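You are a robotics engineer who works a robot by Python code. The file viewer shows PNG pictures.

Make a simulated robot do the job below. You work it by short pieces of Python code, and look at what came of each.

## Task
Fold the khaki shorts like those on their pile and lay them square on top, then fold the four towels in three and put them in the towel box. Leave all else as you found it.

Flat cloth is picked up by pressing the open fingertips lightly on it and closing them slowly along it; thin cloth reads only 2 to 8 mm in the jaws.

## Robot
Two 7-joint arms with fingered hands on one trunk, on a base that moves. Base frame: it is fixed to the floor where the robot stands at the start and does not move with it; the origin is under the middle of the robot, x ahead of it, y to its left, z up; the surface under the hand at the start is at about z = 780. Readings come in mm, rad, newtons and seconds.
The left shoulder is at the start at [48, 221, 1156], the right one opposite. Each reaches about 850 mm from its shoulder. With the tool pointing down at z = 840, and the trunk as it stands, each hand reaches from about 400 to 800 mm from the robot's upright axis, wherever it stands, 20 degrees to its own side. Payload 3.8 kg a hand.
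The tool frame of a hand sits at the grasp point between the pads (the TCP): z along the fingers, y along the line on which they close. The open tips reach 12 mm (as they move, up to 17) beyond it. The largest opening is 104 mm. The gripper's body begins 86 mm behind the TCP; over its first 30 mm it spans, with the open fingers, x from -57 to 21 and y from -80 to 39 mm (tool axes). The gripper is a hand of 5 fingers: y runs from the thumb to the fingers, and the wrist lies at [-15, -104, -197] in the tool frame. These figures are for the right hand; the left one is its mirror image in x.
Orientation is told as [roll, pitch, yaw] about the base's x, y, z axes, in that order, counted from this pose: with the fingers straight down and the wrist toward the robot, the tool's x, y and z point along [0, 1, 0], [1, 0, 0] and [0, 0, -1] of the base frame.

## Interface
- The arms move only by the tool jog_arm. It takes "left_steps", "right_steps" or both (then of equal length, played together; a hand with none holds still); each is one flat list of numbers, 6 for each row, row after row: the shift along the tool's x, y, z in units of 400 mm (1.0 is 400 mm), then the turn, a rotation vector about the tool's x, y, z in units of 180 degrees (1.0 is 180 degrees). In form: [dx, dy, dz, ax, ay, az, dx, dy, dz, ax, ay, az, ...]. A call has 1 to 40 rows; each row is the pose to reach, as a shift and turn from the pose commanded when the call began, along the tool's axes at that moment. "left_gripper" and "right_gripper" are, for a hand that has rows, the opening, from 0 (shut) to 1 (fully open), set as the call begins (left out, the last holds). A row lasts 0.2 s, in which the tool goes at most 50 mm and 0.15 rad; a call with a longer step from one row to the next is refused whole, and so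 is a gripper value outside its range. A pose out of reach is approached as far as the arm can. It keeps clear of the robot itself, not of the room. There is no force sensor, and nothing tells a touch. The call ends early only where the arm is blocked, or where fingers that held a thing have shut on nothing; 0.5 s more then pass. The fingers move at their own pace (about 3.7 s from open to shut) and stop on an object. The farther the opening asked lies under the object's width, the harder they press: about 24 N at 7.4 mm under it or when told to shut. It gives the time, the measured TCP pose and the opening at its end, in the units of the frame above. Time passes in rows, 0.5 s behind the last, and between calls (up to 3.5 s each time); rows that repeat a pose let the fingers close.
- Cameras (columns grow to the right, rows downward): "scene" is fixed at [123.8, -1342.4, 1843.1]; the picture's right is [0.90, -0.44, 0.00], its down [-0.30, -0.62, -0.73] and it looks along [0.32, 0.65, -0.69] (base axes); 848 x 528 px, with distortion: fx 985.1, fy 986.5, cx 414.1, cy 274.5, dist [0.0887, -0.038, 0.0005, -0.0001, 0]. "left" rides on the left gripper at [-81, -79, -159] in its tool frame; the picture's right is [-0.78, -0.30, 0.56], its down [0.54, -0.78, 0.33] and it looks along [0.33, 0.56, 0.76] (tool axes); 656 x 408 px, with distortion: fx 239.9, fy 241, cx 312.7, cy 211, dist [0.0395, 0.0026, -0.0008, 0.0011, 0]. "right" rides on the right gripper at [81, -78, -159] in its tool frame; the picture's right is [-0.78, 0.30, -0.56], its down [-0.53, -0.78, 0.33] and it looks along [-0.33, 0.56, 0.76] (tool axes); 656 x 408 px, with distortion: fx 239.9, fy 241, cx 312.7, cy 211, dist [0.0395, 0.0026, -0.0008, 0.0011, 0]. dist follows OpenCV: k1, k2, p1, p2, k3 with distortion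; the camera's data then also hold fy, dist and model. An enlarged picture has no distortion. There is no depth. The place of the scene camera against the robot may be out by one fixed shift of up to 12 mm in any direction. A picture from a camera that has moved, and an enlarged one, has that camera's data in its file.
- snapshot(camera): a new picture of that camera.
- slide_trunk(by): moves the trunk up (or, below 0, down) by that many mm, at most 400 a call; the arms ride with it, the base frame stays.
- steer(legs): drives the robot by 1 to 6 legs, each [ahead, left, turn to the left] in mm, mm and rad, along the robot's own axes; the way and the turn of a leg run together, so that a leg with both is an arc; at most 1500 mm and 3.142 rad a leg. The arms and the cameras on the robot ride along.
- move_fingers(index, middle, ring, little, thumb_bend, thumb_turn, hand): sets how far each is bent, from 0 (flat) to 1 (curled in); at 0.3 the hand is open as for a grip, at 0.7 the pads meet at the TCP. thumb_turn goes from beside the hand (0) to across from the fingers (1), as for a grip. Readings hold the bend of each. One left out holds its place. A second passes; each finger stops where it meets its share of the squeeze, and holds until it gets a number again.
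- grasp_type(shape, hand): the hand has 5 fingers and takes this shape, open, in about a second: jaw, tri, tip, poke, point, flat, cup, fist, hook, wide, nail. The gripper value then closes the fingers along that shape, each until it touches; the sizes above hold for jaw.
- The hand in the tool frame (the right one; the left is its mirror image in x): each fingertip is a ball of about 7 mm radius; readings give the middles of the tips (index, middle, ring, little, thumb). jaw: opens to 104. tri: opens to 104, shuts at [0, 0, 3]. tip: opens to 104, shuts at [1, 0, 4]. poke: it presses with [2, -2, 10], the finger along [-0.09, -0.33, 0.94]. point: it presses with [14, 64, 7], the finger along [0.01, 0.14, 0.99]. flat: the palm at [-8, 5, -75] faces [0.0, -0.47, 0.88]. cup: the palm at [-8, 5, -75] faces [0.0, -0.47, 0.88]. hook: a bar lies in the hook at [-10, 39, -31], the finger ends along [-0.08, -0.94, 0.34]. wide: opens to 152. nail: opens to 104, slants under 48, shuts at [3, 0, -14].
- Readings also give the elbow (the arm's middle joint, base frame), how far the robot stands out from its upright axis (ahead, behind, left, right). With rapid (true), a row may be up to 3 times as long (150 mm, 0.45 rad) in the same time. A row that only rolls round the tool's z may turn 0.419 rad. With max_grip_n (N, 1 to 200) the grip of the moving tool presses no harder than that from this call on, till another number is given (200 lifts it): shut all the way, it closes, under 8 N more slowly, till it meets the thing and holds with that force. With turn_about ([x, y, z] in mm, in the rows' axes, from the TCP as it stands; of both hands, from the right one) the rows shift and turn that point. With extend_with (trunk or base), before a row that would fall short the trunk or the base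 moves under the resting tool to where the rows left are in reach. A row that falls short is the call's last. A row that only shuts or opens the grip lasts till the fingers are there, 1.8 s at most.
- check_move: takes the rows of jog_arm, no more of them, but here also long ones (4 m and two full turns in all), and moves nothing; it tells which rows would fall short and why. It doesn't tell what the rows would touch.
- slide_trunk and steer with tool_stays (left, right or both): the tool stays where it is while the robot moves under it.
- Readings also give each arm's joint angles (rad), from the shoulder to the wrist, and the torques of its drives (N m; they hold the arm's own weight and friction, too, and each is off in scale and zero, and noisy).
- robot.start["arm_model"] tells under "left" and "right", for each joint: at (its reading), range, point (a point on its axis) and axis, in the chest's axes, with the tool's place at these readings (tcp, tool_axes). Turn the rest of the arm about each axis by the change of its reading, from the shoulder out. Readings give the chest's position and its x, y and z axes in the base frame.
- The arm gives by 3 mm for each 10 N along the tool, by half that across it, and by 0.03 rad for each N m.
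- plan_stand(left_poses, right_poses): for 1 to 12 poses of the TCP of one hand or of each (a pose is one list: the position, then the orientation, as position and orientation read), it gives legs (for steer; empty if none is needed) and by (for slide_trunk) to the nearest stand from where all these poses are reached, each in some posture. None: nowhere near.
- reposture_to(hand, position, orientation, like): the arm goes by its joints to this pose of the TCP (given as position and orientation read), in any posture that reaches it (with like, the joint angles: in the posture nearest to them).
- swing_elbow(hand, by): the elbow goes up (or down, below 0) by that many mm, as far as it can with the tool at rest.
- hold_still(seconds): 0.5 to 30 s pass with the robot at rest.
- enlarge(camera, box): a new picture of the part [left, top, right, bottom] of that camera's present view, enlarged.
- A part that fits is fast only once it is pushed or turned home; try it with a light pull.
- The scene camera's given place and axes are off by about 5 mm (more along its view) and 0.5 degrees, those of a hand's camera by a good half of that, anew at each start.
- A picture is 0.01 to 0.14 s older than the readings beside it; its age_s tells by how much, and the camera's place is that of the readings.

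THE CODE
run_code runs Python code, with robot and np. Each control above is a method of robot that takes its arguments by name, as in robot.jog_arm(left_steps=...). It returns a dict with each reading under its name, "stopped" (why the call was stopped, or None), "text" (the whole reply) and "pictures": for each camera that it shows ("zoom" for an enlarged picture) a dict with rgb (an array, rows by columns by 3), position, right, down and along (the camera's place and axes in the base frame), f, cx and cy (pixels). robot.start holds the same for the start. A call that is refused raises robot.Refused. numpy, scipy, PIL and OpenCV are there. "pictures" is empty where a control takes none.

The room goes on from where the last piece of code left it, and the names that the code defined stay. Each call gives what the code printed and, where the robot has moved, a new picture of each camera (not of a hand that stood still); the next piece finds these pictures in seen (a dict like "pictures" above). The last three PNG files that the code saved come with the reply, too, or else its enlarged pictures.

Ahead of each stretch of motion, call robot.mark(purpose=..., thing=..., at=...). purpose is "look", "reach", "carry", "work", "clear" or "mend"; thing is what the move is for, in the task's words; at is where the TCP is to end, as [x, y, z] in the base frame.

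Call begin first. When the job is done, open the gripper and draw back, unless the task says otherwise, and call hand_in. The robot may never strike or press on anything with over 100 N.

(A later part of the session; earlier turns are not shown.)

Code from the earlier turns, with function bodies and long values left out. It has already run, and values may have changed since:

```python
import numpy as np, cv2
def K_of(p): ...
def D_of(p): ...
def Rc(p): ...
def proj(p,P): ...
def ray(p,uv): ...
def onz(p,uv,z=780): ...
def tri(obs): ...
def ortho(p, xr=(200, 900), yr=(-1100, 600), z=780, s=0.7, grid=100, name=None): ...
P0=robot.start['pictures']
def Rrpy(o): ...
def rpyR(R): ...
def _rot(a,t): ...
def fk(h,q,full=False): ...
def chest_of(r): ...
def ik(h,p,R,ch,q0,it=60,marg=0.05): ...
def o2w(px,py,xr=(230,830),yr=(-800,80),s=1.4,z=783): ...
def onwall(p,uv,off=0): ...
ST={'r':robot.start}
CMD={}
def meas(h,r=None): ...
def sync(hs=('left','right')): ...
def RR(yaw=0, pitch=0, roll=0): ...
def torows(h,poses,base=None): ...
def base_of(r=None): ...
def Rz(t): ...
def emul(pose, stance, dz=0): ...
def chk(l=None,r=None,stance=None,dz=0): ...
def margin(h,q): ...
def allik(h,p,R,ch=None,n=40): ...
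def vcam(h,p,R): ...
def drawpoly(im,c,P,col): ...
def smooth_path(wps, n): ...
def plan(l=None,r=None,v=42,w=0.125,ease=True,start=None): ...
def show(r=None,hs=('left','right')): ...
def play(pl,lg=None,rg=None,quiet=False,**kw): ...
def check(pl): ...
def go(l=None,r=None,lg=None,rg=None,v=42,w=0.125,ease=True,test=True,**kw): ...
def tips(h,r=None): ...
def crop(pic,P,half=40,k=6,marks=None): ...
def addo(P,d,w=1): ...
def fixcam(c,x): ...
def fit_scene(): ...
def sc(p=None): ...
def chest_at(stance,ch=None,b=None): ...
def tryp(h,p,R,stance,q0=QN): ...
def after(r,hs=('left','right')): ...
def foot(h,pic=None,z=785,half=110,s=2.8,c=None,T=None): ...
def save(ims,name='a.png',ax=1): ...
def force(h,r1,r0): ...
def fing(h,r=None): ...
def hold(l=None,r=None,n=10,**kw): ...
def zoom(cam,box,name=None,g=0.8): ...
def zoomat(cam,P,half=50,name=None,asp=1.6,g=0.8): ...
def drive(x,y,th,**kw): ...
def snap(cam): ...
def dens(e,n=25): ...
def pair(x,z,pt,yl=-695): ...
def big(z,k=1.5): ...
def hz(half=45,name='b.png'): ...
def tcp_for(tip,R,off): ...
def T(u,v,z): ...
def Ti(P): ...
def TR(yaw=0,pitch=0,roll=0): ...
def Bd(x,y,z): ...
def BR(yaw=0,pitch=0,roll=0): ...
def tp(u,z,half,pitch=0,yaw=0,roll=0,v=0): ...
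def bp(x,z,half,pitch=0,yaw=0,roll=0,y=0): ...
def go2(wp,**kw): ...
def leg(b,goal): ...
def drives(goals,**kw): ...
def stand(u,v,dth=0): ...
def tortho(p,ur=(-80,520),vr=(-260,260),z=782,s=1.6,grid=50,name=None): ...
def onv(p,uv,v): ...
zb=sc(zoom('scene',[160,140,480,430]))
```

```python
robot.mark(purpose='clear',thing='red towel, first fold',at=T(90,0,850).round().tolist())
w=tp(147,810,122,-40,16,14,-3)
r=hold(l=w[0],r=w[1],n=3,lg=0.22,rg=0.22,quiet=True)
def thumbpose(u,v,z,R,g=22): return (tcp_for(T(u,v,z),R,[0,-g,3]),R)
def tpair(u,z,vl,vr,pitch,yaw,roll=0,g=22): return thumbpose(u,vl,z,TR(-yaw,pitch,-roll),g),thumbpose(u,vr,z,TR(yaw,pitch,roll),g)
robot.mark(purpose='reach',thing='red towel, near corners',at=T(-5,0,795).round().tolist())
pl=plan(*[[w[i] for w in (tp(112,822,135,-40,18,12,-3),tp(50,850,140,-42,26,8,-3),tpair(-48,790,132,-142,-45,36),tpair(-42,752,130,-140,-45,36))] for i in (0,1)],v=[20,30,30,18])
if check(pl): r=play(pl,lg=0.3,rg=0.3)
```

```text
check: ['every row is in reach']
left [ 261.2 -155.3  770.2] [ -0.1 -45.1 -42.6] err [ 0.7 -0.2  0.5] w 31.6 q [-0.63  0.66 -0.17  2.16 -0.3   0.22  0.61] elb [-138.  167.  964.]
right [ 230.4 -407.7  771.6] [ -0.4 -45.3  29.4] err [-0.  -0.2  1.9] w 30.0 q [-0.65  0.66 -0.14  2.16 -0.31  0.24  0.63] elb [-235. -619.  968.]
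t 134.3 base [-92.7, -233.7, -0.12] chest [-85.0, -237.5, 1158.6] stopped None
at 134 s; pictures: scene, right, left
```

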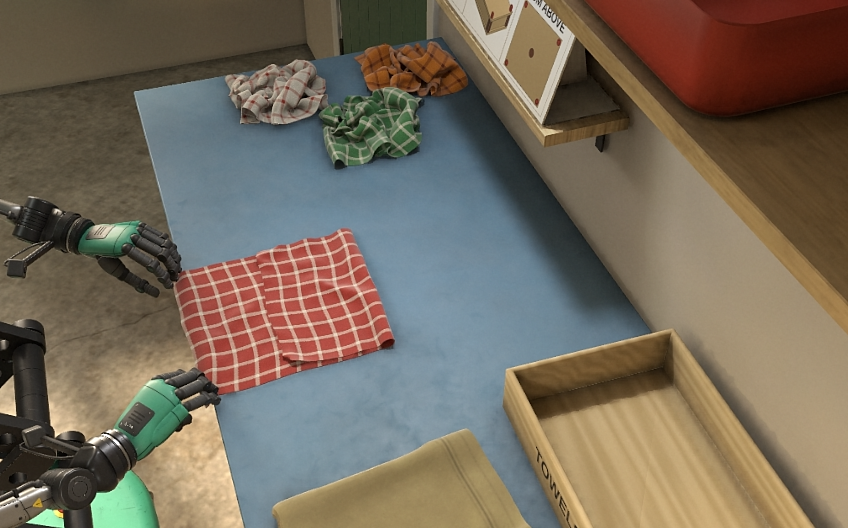

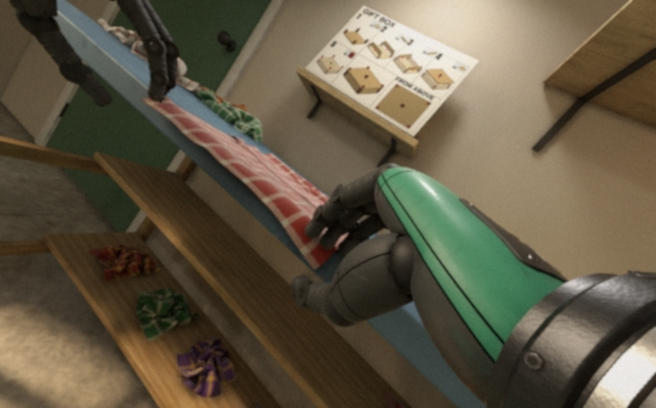

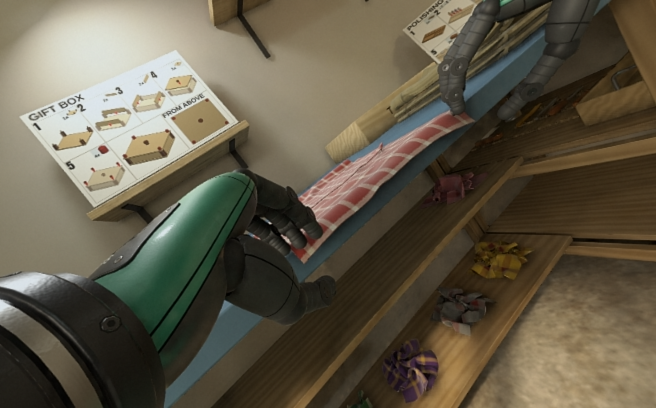

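```python
zl=zoom('left',[250,190,390,330]);zr=zoom('right',[250,190,390,330]);save([zl['g'],zr['g']],'a.png')
print('L corner',Ti(tri([(seen['left'],[303,262]),(seen['right'],[146,101])])[0]).round(),'R corner',Ti(tri([(seen['right'],[315,268]),(seen['left'],[474,121])])[0]).round())
print(Ti(tips('left')).round(),Ti(tips('right')).round())
zb=sc(zoom('scene',[140,200,420,430]))
tortho(zb,ur=(-60,320),vr=(-200,200),s=2.2,name='b.png')
```

```text
L corner [[-11. 131. 770.]] R corner [[   3. -138.  755.]]
[[-18. 106. 784.]
 [ -8. 120. 783.]
 [ -1. 135. 786.]
 [  2. 151. 797.]
 [-42. 131. 751.]] [[ -19. -117.  785.]
 [ -10. -131.  784.]
 [  -1. -145.  789.]
 [   2. -162.  798.]
 [ -42. -141.  753.]]
at 134 s; pictures: a.png, b.png
```

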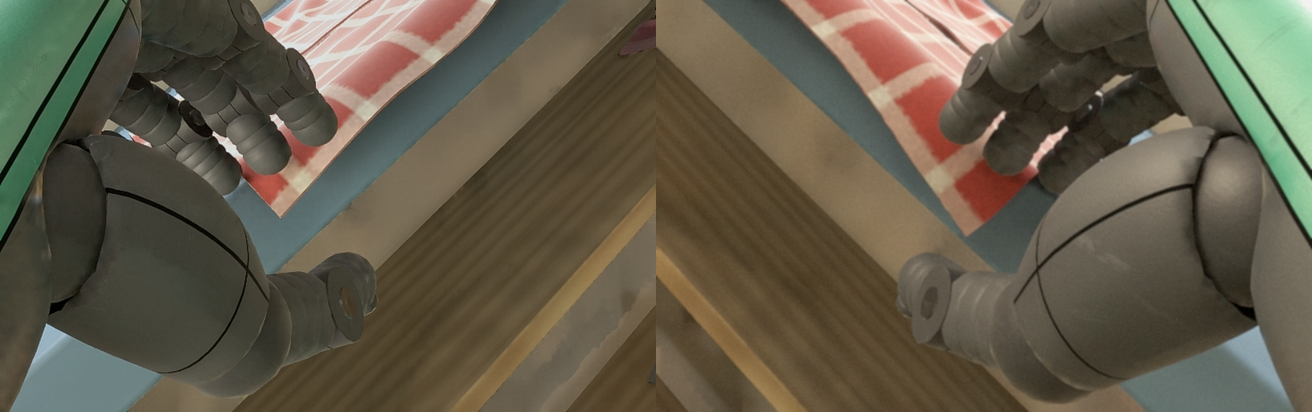

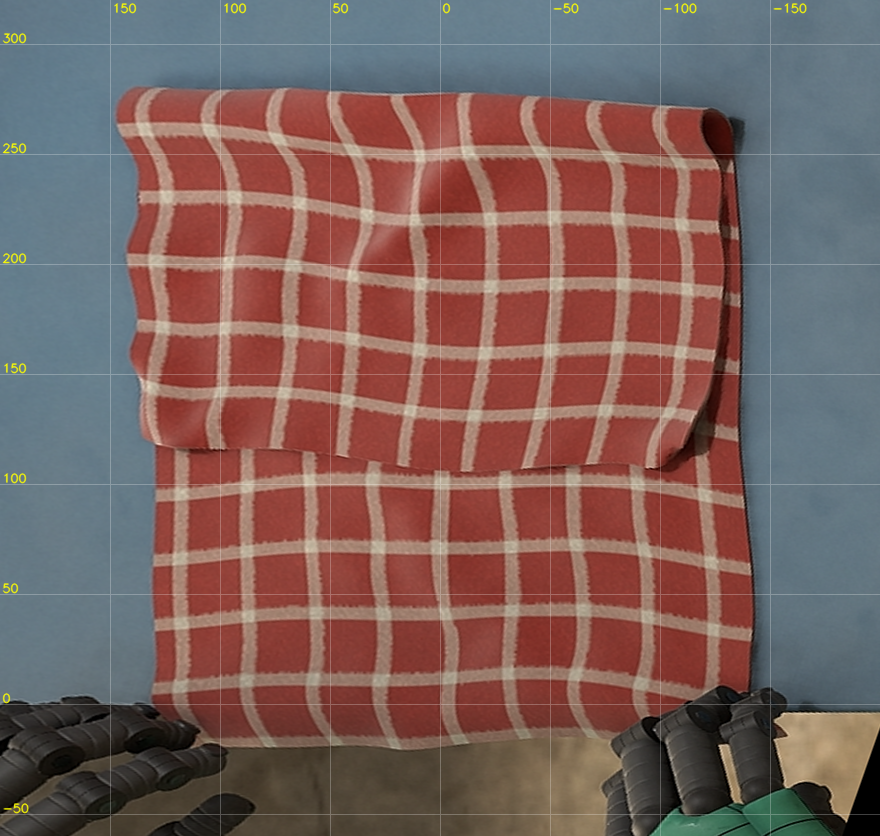

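```python
r0=ST['r']
w=tpair(-42,750,128,-138,-45,36,g=31)
r=hold(l=w[0],r=w[1],n=2,lg=0.45,rg=0.45,quiet=True)
r=go2([tpair(-15,752,116,-126,-45,36,g=31),tpair(-14,770,116,-126,-45,36,g=31),tpair(-15,784,116,-126,-45,36,g=31)],v=12)
for h in ('left','right'): print(force(h,r,r0).round(1),Ti(tips(h)).round().tolist())
hz()
```

```text
left [ 291.5 -176.2  808.5] [ -0.2 -45.1 -42.6] err [1.1 0.3 0.5] w 46.4 q [-0.5   0.74 -0.24  2.24 -0.26  0.05  0.66] elb [-103.  180.  958.]
right [ 265.8 -394.1  807.8] [ -0.3 -45.2  29.2] err [ 1.3 -0.4 -0.2] w 46.8 q [-0.52  0.74 -0.2   2.24 -0.28  0.07  0.69] elb [-203. -640.  962.]
t 137.1 base [-92.6, -233.7, -0.12] chest [-84.0, -237.7, 1158.6] stopped None
[-6.5  4.6  1.4] [[19.0, 86.0, 827.0], [29.0, 101.0, 827.0], [37.0, 114.0, 830.0], [39.0, 132.0, 841.0], [-14.0, 117.0, 784.0]]
[-0.3  0.2 -4.4] [[19.0, -96.0, 827.0], [29.0, -109.0, 827.0], [36.0, -124.0, 829.0], [40.0, -140.0, 840.0], [-14.0, -127.0, 784.0]]
at 137 s; pictures: scene, right, left, b.png
```

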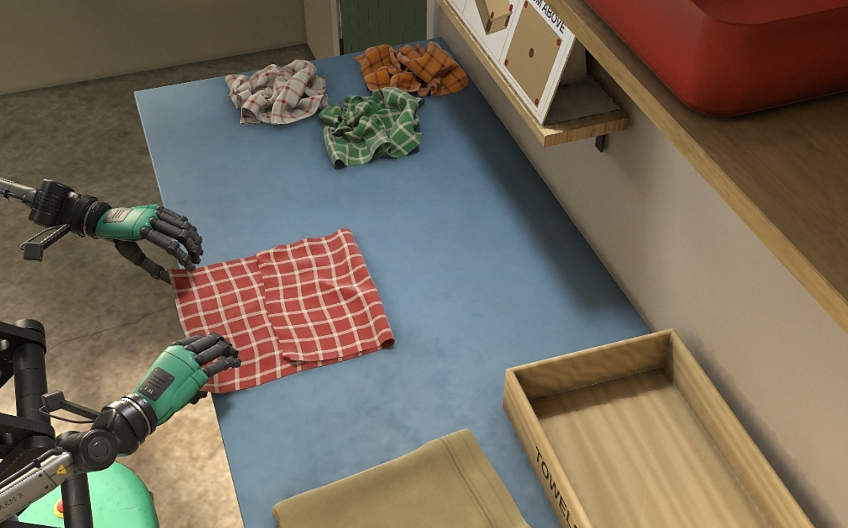

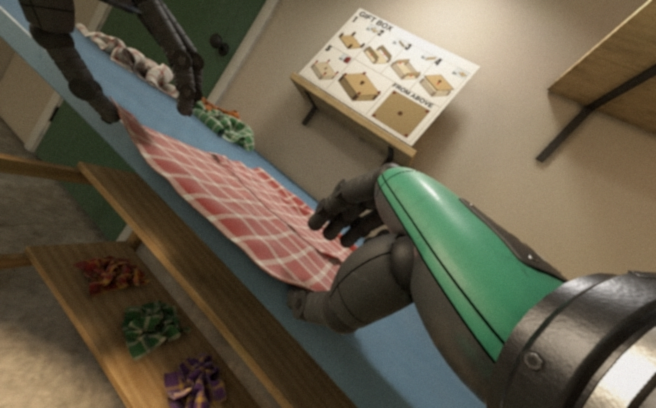

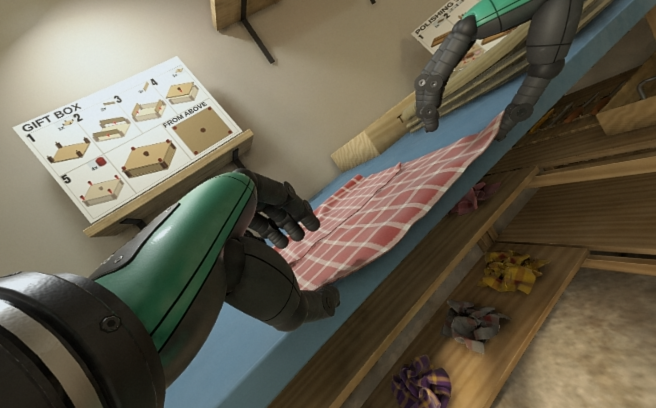

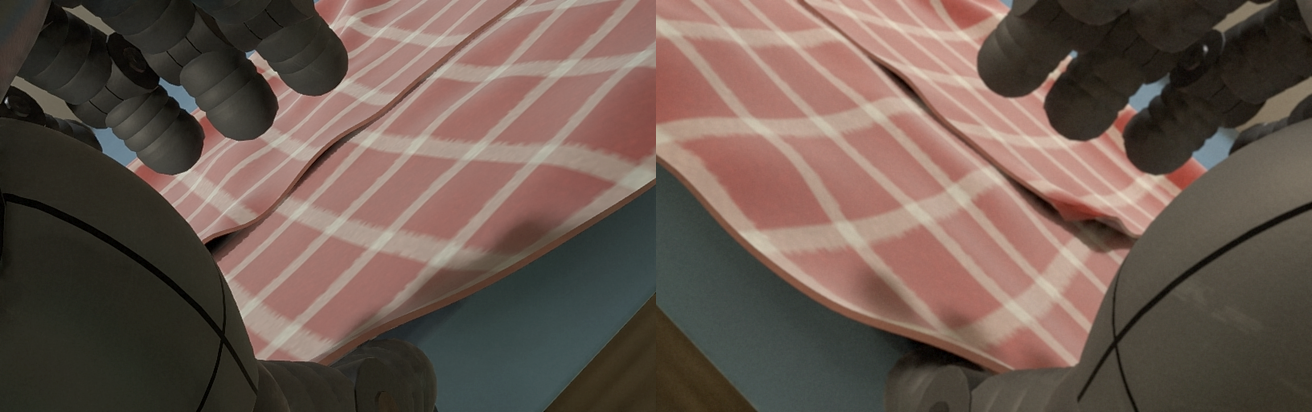

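```python
robot.mark(purpose='work',thing='red towel, second fold',at=T(240,0,803).round().tolist())
w=tpair(-7,790,115,-125,-45,36,g=31)
r=hold(l=w[0],r=w[1],n=2,quiet=True)
w=tpair(-9,780,116,-126,-45,36,g=31)
r=hold(l=w[0],r=w[1],n=9,lg=0,rg=0)
for h in ('left','right'): fing(h)
hz()
```

```text
left [ 297.7 -177.5  805. ] [ -0.1 -45.2 -42.6] err [ 1.4 -0.3  1. ] w 0.0 q [-0.46  0.74 -0.26  2.22 -0.25  0.05  0.67] elb [-96. 178. 954.]
right [ 268.5 -395.7  803.4] [  0.  -44.8  29. ] err [-1.9 -1.3 -0.6] w 2.0 q [-0.5   0.74 -0.22  2.22 -0.27  0.07  0.69] elb [-199. -642.  960.]
t 140.6 base [-92.7, -233.7, -0.12] chest [-85.2, -238.2, 1158.7] stopped None
  left w 0.0 bend [0.7, 0.71, 0.72, 0.72, 0.7, 1.0] tips [[-7, 3, 4], [8, 1, 6], [28, 0, 1], [43, 2, -12], [-1, -7, 3]]
  right w 2.0 bend [0.72, 0.72, 0.72, 0.72, 0.58, 0.99] tips [[6, -4, 2], [-11, -3, 3], [-27, 0, 1], [-43, 1, -12], [3, -25, 4]]
at 141 s; pictures: scene, right, left, b.png
```

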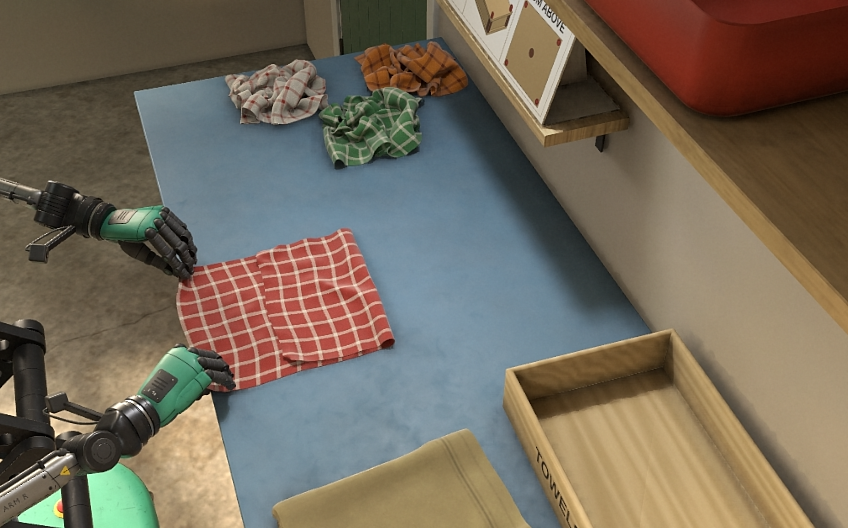

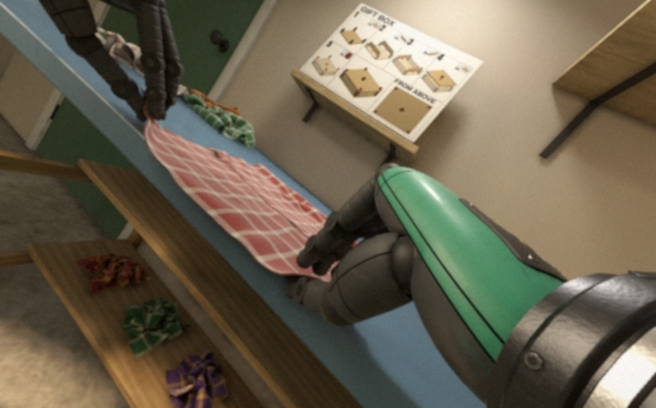

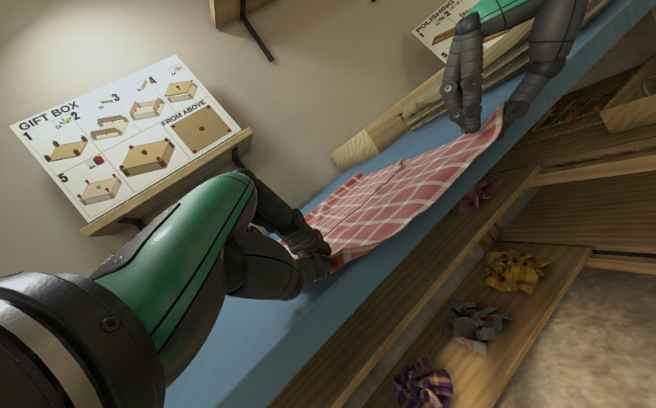

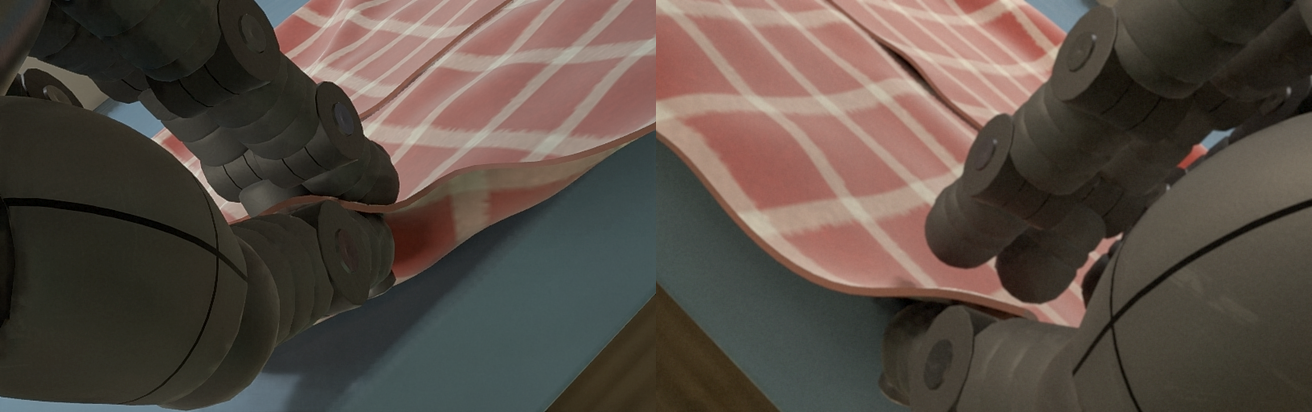

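```python
r=hold(r=(CMD['right'][0]+[-1,0,8],CMD['right'][1]),n=2,quiet=True);fing('right')
r=robot.move_fingers(index=0.73,middle=0.73,thumb_bend=0.74,hand='right');ST['r']=r;fing('right')
hz()
```

```text
right w 2.0 bend [0.72, 0.73, 0.72, 0.72, 0.62, 1.0] tips [[5, -2, 2], [-11, -3, 3], [-27, 0, 1], [-43, 1, -12], [1, -15, 2]]
  right w 2.7 bend [0.59, 0.72, 0.72, 0.72, 0.72, 1.0] tips [[8, 13, 7], [-10, 3, 0], [-27, 0, 1], [-43, 1, -12], [3, -3, 1]]
at 143 s; pictures: scene, right, b.png
```

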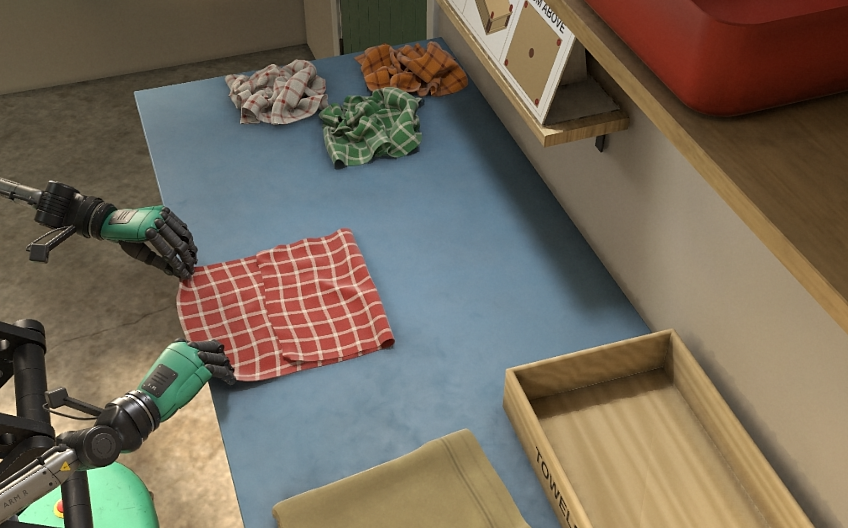

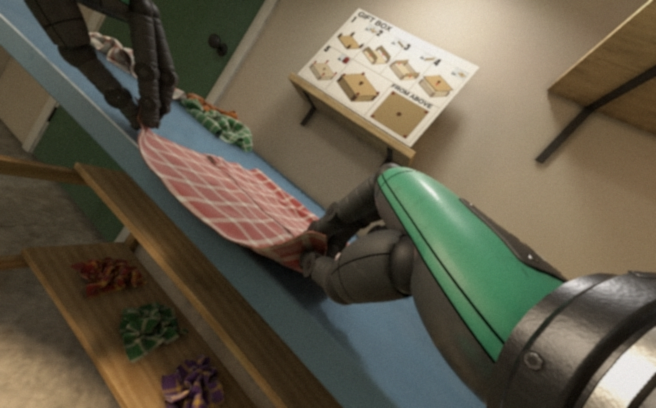

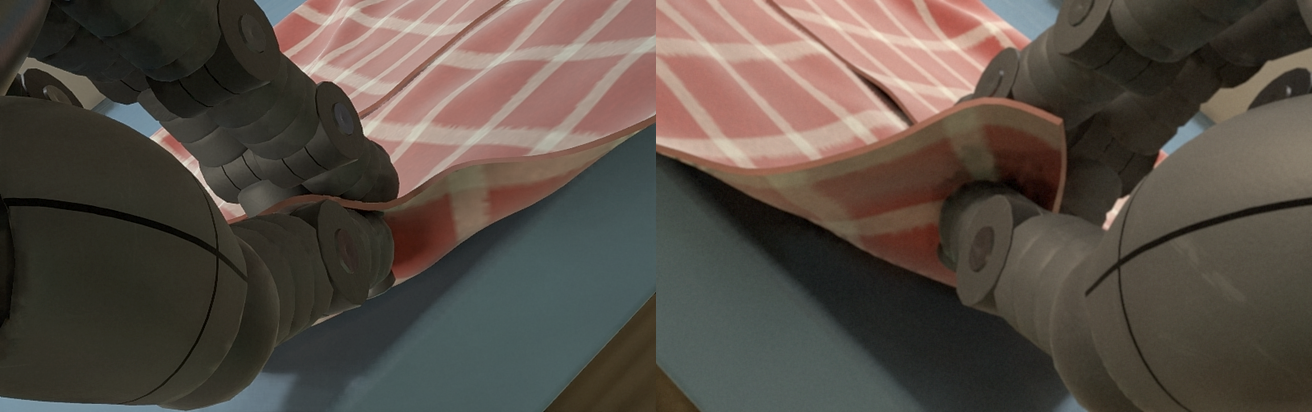

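```python
r=go2([tp(48,850,116,-34,28,8,-5),tp(116,900,119,-14,16,14,-3),tp(180,866,119,2,8,16,-1),tp(224,826,119,12,4,16,0),tp(243,808,119,16,2,15,0)],v=18)
zb=sc(zoom('scene',[160,140,480,430]))
tortho(zb,ur=(-60,420),vr=(-200,200),s=2.2,name='a.png')
```

```text
left [ 534.5 -190.8  807.9] [-14.9  16.1  -8.7] err [ 2.1 -0.2 -0.1] w 0.0 q [ 1.02  0.43 -0.81  1.23  0.87 -1.26  0.58] elb [216.  53. 995.]
right [ 505.2 -427.5  809. ] [15.1 16.  -5. ] err [ 1.  -0.6  1. ] w 0.0 q [ 1.    0.44 -0.8   1.24  0.86 -1.27  0.59] elb [ 138. -591.  993.]
t 146.9 base [-92.6, -233.7, -0.12] chest [-83.8, -237.7, 1158.9] stopped None
at 147 s; pictures: scene, right, left, a.png
```

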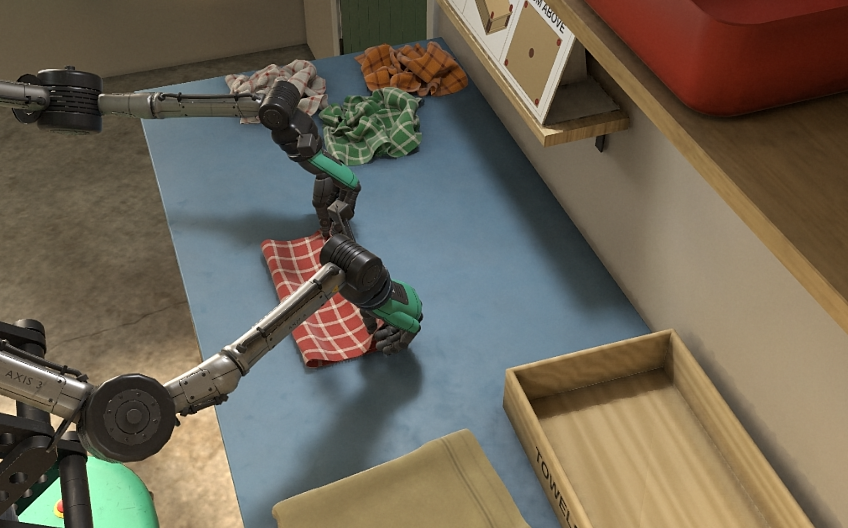

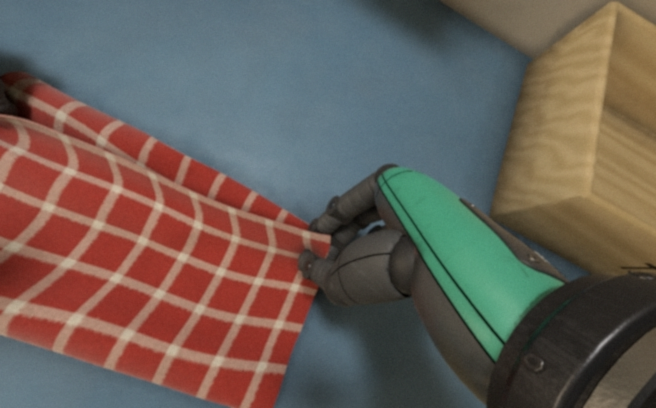

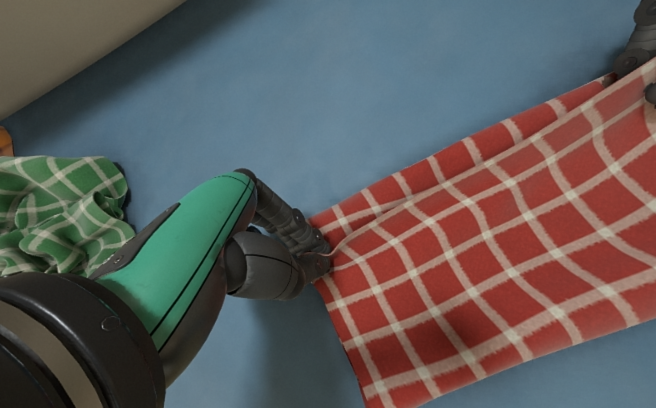

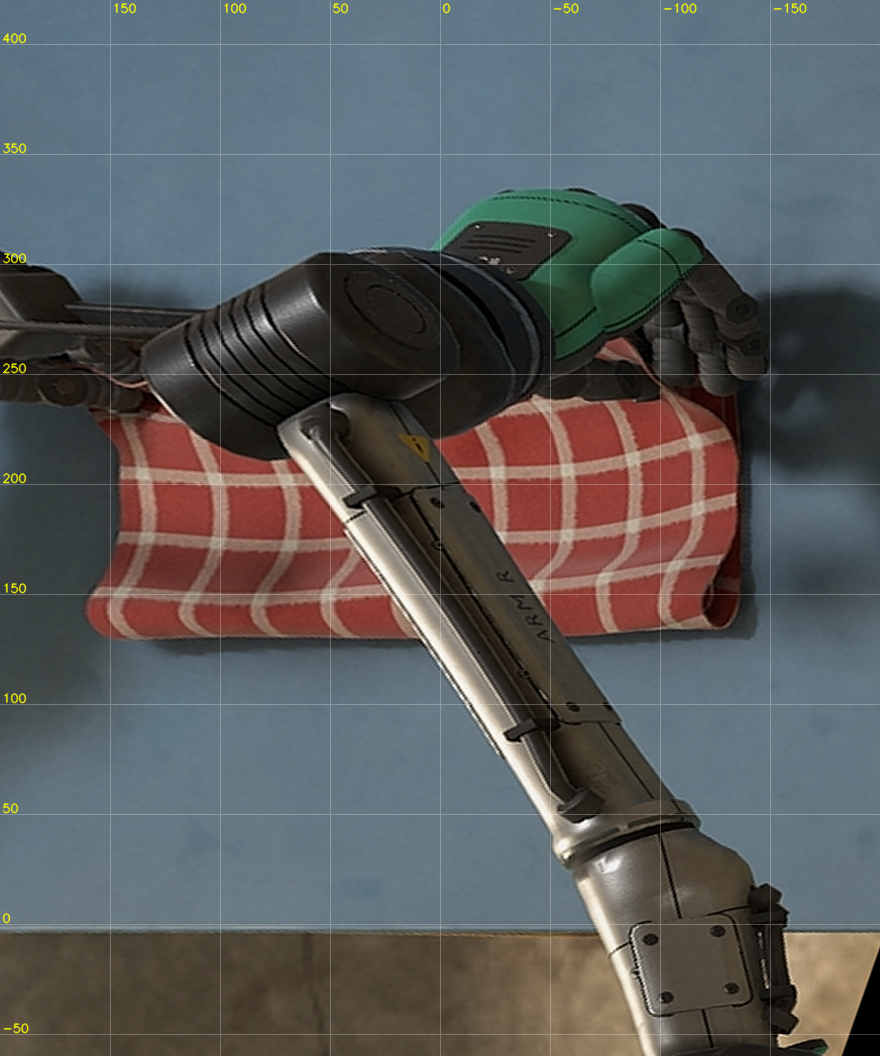

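```python
robot.mark(purpose='reach',thing='folded red towel, far edge',at=T(250,0,797).round().tolist())
w=tp(238,810,120,16,2,15,0)
r=hold(l=w[0],r=w[1],n=4,lg=0.45,rg=0.45,quiet=True)
r=go2([tp(244,835,122,10,3,12,0),tp(250,835,100,-1,5,6,2)],v=14)
zb=sc(zoom('scene',[220,180,480,400],'b.png'))
save([tortho(snap('left'),ur=(80,340),vr=(-180,180),z=790,s=2,grid=25),tortho(snap('right'),ur=(80,340),vr=(-180,180),z=790,s=2,grid=25)],'a.png')
```

```text
left [ 538.5 -207.9  835.2] [ -5.9  -0.9 -11.5] err [1.2 0.4 0.2] w 47.2 q [ 0.98  0.52 -0.9   1.51  0.59 -1.16  0.71] elb [205.  75. 989.]
right [ 514.8 -407.8  835.9] [ 5.9 -1.3 -1.9] err [ 1.2 -0.9  0.9] w 45.2 q [ 0.97  0.51 -0.9   1.52  0.58 -1.16  0.72] elb [ 124. -607.  988.]
t 150.2 base [-92.6, -233.7, -0.12] chest [-83.3, -237.9, 1157.9] stopped None
at 150 s; pictures: scene, right, left, b.png, a.png
```

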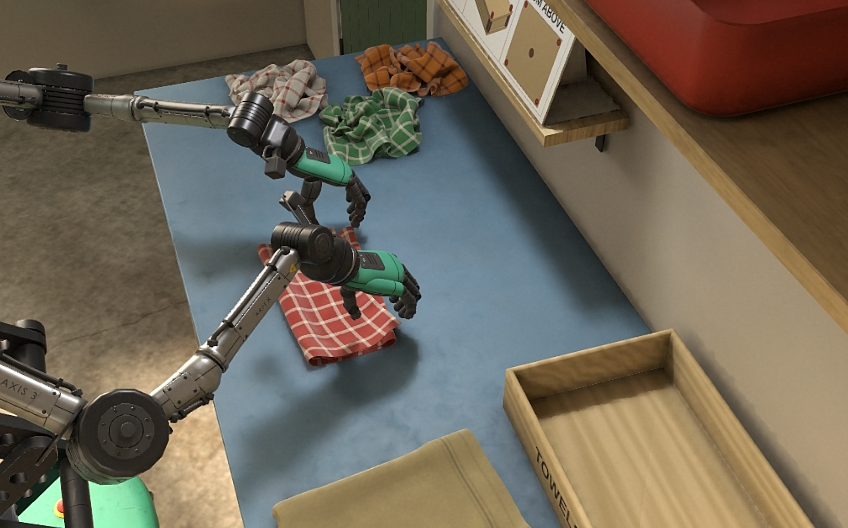

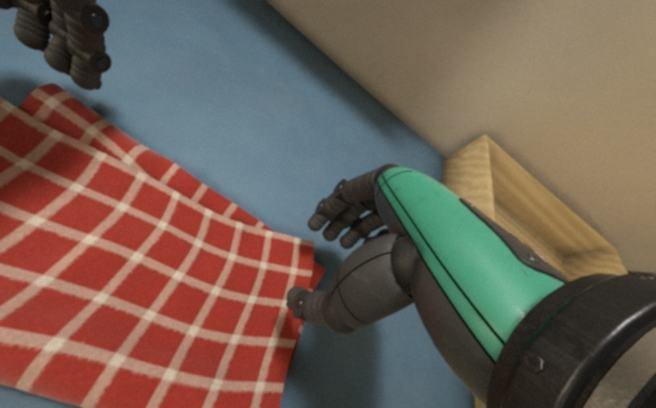

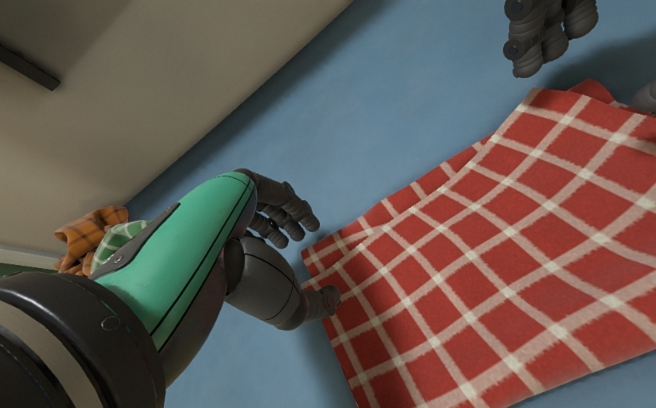

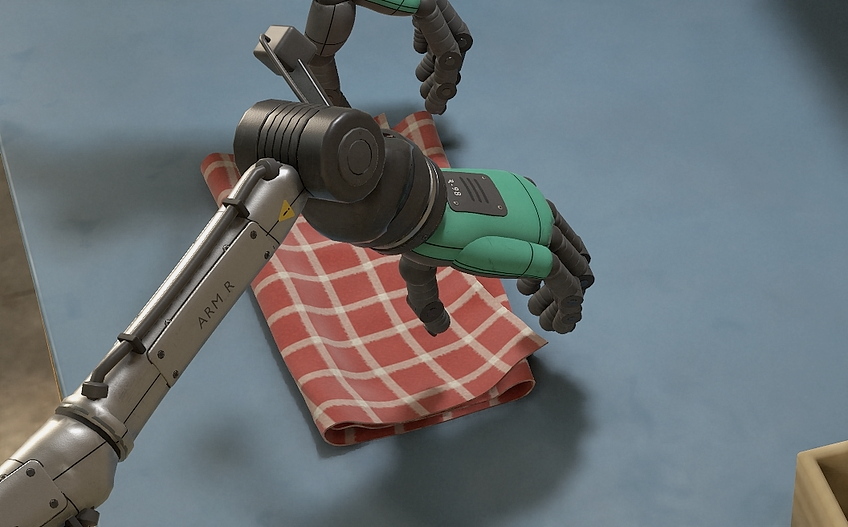

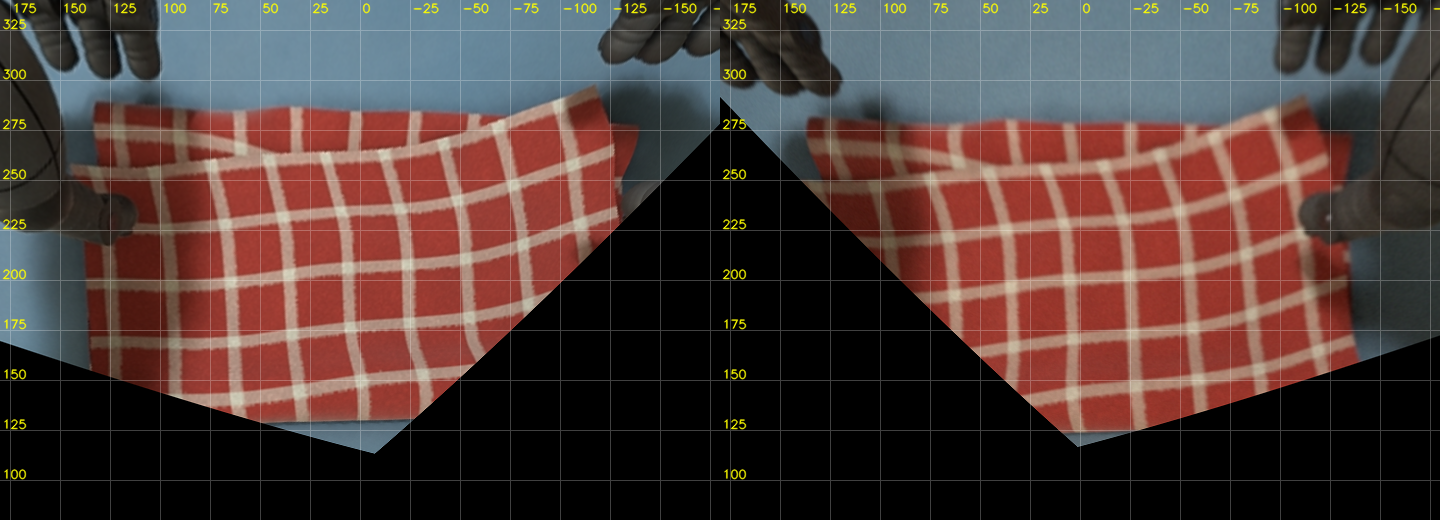

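```python
r0=ST['r']
def lr(ul,ur_,z,vl,vr,pitch,yaw,roll): return (T(ul,vl,z),TR(-yaw,pitch,-roll)),(T(ur_,vr,z),TR(yaw,pitch,roll))
r=go2([lr(256,251,806,101,-99,0,5,5),lr(256,251,790,101,-99,0,5,5)],v=[18,8],lg=0.5,rg=0.5,ease=False)
for h in ('left','right'): print(force(h,r,r0).round(1))
robot.mark(purpose='work',thing='folded red towel, pinch',at=T(253,0,795).round().tolist())
r=hold(l=True,r=True,n=7,lg=0,rg=0)
for h in ('left','right'): fing(h)
hz()
```

```text
left [ 545.2 -209.4  796.3] [ -5.   -0.1 -11.5] err [2.  0.6 6.3] w 51.9 q [ 0.95  0.46 -0.92  1.4   0.56 -1.09  0.69] elb [204.  61. 980.]
right [ 515.3 -409.   793.2] [ 5.  -0.4 -1.9] err [ 0.8 -1.   3.2] w 51.1 q [ 0.93  0.47 -0.92  1.42  0.54 -1.09  0.7 ] elb [ 122. -597.  977.]
t 151.4 base [-92.6, -233.7, -0.12] chest [-85.3, -237.6, 1158.2] stopped None
[-0.6  1.   8.8]
[ 1.6 -0.8  2.6]
left [ 543.7 -210.8  795.8] [ -5.2  -0.2 -11.6] err [ 0.5 -0.8  5.8] w 0.0 q [ 0.95  0.47 -0.92  1.4   0.56 -1.09  0.69] elb [203.  62. 980.]
right [ 515.3 -408.9  794.5] [ 5.1 -0.5 -1.9] err [ 0.8 -0.9  4.5] w 0.0 q [ 0.94  0.47 -0.92  1.43  0.54 -1.09  0.7 ] elb [ 122. -597.  977.]
t 155.3 base [-92.6, -233.7, -0.12] chest [-85.2, -237.7, 1158.0] stopped None
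  left w 0.0 bend [0.71, 0.72, 0.72, 0.72, 0.62, 1.0] tips [[-6, 0, 3], [11, -1, 3], [29, 0, 0], [43, 2, -12], [0, -16, 2]]
  right w 0.0 bend [0.69, 0.7, 0.72, 0.72, 0.68, 1.0] tips [[6, 6, 5], [-11, 4, 5], [-28, 0, 0], [-43, 2, -12], [2, -10, 3]]
at 155 s; pictures: scene, right, left, b.png
```

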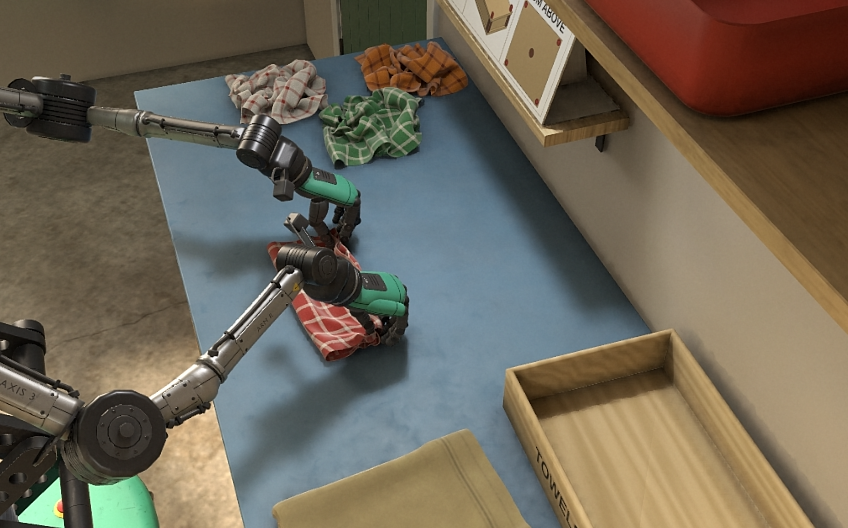

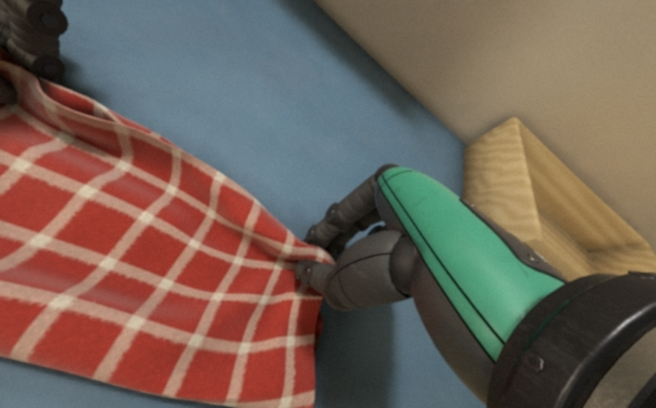

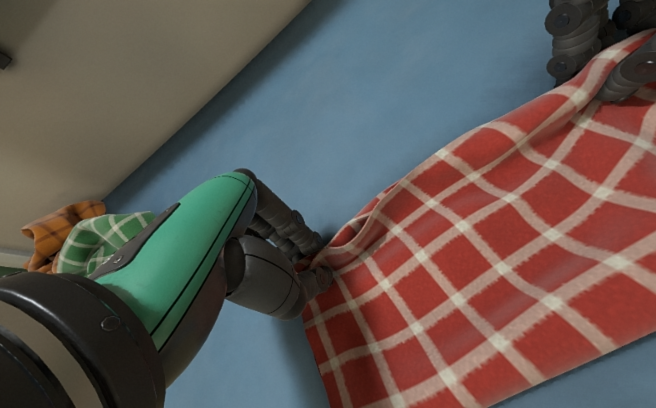

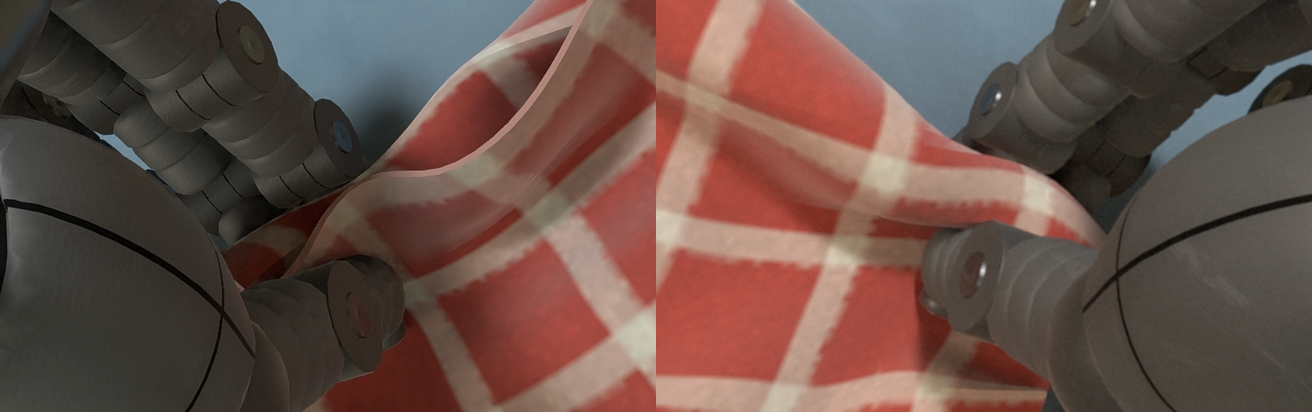

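```python
Sx=sc(P0['scene'])
def bodycam(c,b):
    q=dict(c);Q=Rz(b[2]);q['position']=Q.T@(c['position']-[b[0],b[1],0])
    for k in ('right','down','along'): q[k]=Q.T@np.array(c[k])
    return q
print('upper',tri([(bodycam(Sx,(4.1,1.6,0)),[48,227]),(bodycam(Sx,(-8.3,-299.9,.618)),[130,390]),(bodycam(Sx,(-35.7,-121.2,.352)),[85,342])]))
print('lower',tri([(bodycam(Sx,(4.1,1.6,0)),[112,410]),(bodycam(Sx,(-8.3,-299.9,.618)),[165,502]),(bodycam(Sx,(-35.7,-121.2,.352)),[118,442])]))
print('box bottom',Ti(onz(Sx,[[503,407]],780)).round())
for z in (850,855,860): print(z,Ti(onz(Sx,[[505,370],[673,329],[513,374],[668,334]],z)).round().tolist())
print('floor',Ti(onz(Sx,[[663,368]],790)).round())
def P6(p,R): return [float(x) for x in list(p)+list(rpyR(R))]
w=tp(515,815,100,-20,5,5,-463)
print(robot.plan_stand(left_poses=[P6(*w[0])],right_poses=[P6(*w[1])])['text'])
for s_ in (stand(-225,-245,-8),stand(-225,-245,-12),stand(-205,-245,-10)):
    print(np.round(s_,2));tryp('left',*w[0],s_);tryp('right',*w[1],s_)
```

```text
upper (array([  91.8571678 , -185.08860001,  873.25969063]), [76.29678293538092, 35.92105130625313, 47.861269016242275])
lower (array([ 121.58520813, -121.95189475,  487.4733498 ]), [5.194078526852626, 9.598329107820005, 4.414961179901813])
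box bottom [[ 374. -291.  780.]]
850 [[375.0, -285.0, 850.0], [625.0, -292.0, 850.0], [382.0, -295.0, 850.0], [613.0, -298.0, 850.0]]
855 [[373.0, -289.0, 855.0], [621.0, -296.0, 855.0], [380.0, -299.0, 855.0], [610.0, -302.0, 855.0]]
860 [[371.0, -293.0, 860.0], [618.0, -299.0, 860.0], [378.0, -303.0, 860.0], [607.0, -306.0, 860.0]]
floor [[ 611. -307.  790.]]
legs: [[225.0, -300.0, 0.0]]
by: -100.0
[ 2.4570e+01 -4.9664e+02 -2.6000e-01]
left [ 745. -701.  815.] err 0.2 0.0 [ 1.23 -0.03 -1.21  0.66  0.15 -0.7   1.18] elb [ 311.  183. 1030.] wr [583.  10. 963.]
right [ 722. -900.  815.] err 0.0 0.0 [ 1.28  0.4  -1.24  0.61  1.51 -0.36 -0.25] elb [ 307. -312. 1047.] wr [ 623. -280.  963.]
[ 2.4570e+01 -4.9664e+02 -3.3000e-01]
left [ 745. -701.  815.] err 0.0 0.0 [ 1.2   0.12 -1.19  0.83  0.13 -0.78  1.21] elb [ 308.  226. 1020.] wr [581.  50. 963.]
right [ 722. -900.  815.] err 0.9 0.0 [ 1.34  0.11 -1.03  0.19  1.72 -0.42 -0.73] elb [ 327. -230. 1063.] wr [ 640. -236.  963.]
[ 4.443e+01 -4.990e+02 -2.900e-01]
left [ 745. -701.  815.] err 0.2 0.0 [ 1.17  0.12 -1.21  0.92  0.11 -0.83  1.24] elb [ 305.  226. 1014.] wr [562.  27. 963.]
right [ 722. -900.  815.] err 0.1 0.0 [ 1.27  0.45 -1.29  0.76  1.38 -0.35 -0.06] elb [ 301. -326. 1045.] wr [ 613. -262.  963.]
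at 155 s; pictures: scene
```

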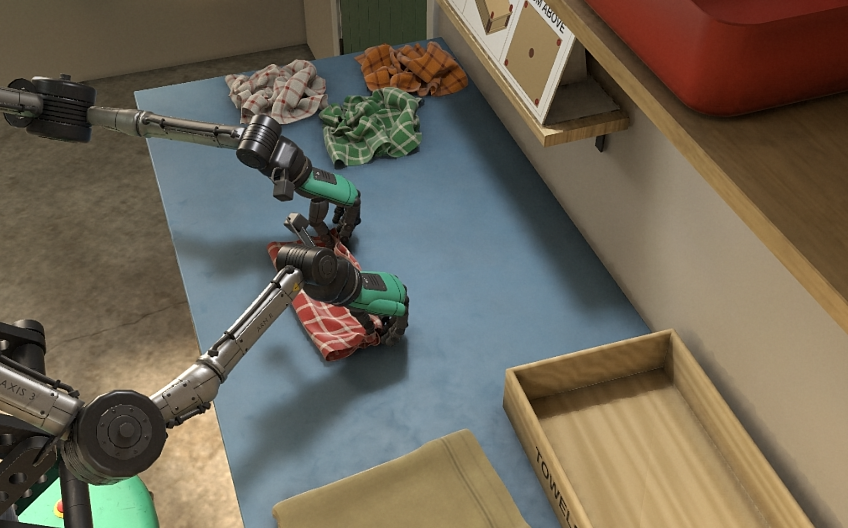

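```python
robot.mark(purpose='carry',thing='folded red towel to the towel box',at=T(515,-466,818).round().tolist())
r=go2([lr(235,230,860,101,-99,-4,5,5),lr(175,171,990,101,-99,-12,5,5)],v=30,quiet=True)
r=drives([stand(-208,-245,-9)]);show()
print(Ti(meas('left')[0]).round(),Ti(meas('right')[0]).round())
```

```text
asked [ 4.14540e+01 -4.98649e+02 -2.76000e-01] got [44.3, -504.5, -0.274] None t 160.4
left [ 597.5 -558.1  990.6] [ -5.  -12.1 -20.9] err [-0.7 -1.3  0.6] w 0.0 q [ 1.01  0.7  -0.78  2.07  0.58 -1.45  0.89] elb [ 386. -193. 1018.]
right [ 537.  -749.8  991.2] [  4.9 -12.4 -11.3] err [-3.4 -1.5  1.2] w 0.0 q [ 0.99  0.69 -0.77  2.09  0.56 -1.47  0.89] elb [ 167. -947. 1013.]
t 160.4 base [44.3, -504.5, -0.274] chest [50.9, -505.6, 1158.7] stopped None
[[ 351. -238.  991.]] [[ 314. -436.  991.]]
at 160 s; pictures: scene, right, left
```

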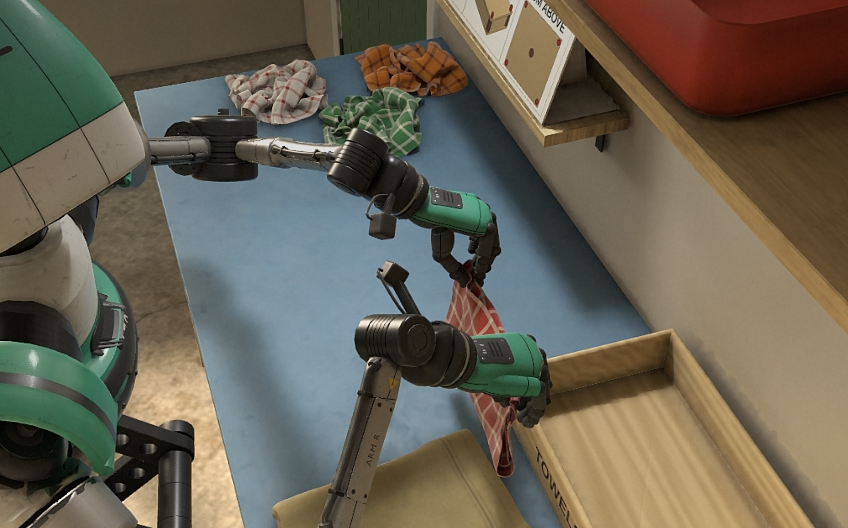

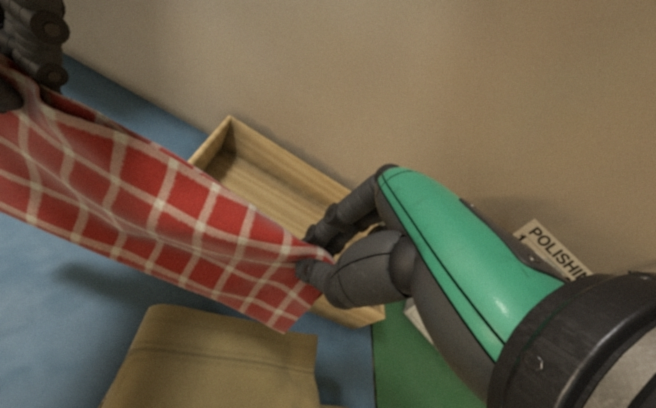

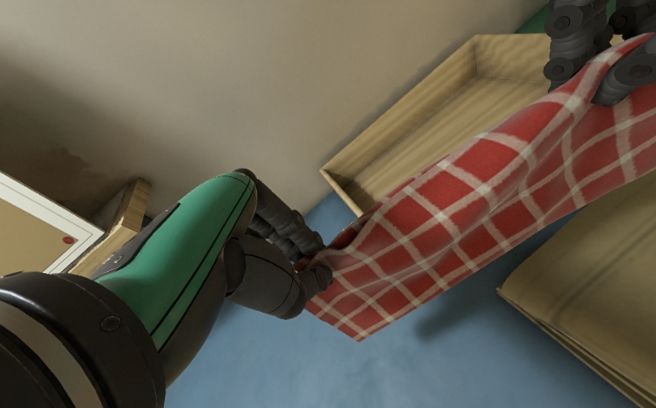

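```python
sync()
def bx(u,z,pitch,du=5,vc=-466,half=100): return lr(u+du/2,u-du/2,z,vc+half,vc-half,pitch,5,5)
r=go2([bx(340,985,-13),bx(364,945,-15),bx(405,920,-17),bx(455,882,-19),bx(492,848,-20)],v=[36,18,18,18,16])
```

```text
left [ 724.8 -702.3  848.1] [ -5.1 -19.8 -11.7] err [ 0.1 -0.3  0.1] w 0.0 q [ 1.12  0.15 -1.09  1.11  0.07 -0.97  1.14] elb [ 396. -358. 1003.]
right [ 696.  -900.   848.2] [  5.  -20.   -1.7] err [-0.  -0.   0.2] w 0.0 q [ 1.    0.5  -0.72  1.08  0.89 -0.63  0.02] elb [ 201. -908.  998.]
t 165.1 base [44.2, -504.4, -0.274] chest [50.9, -506.0, 1159.0] stopped None
at 165 s; pictures: scene, right, left
```

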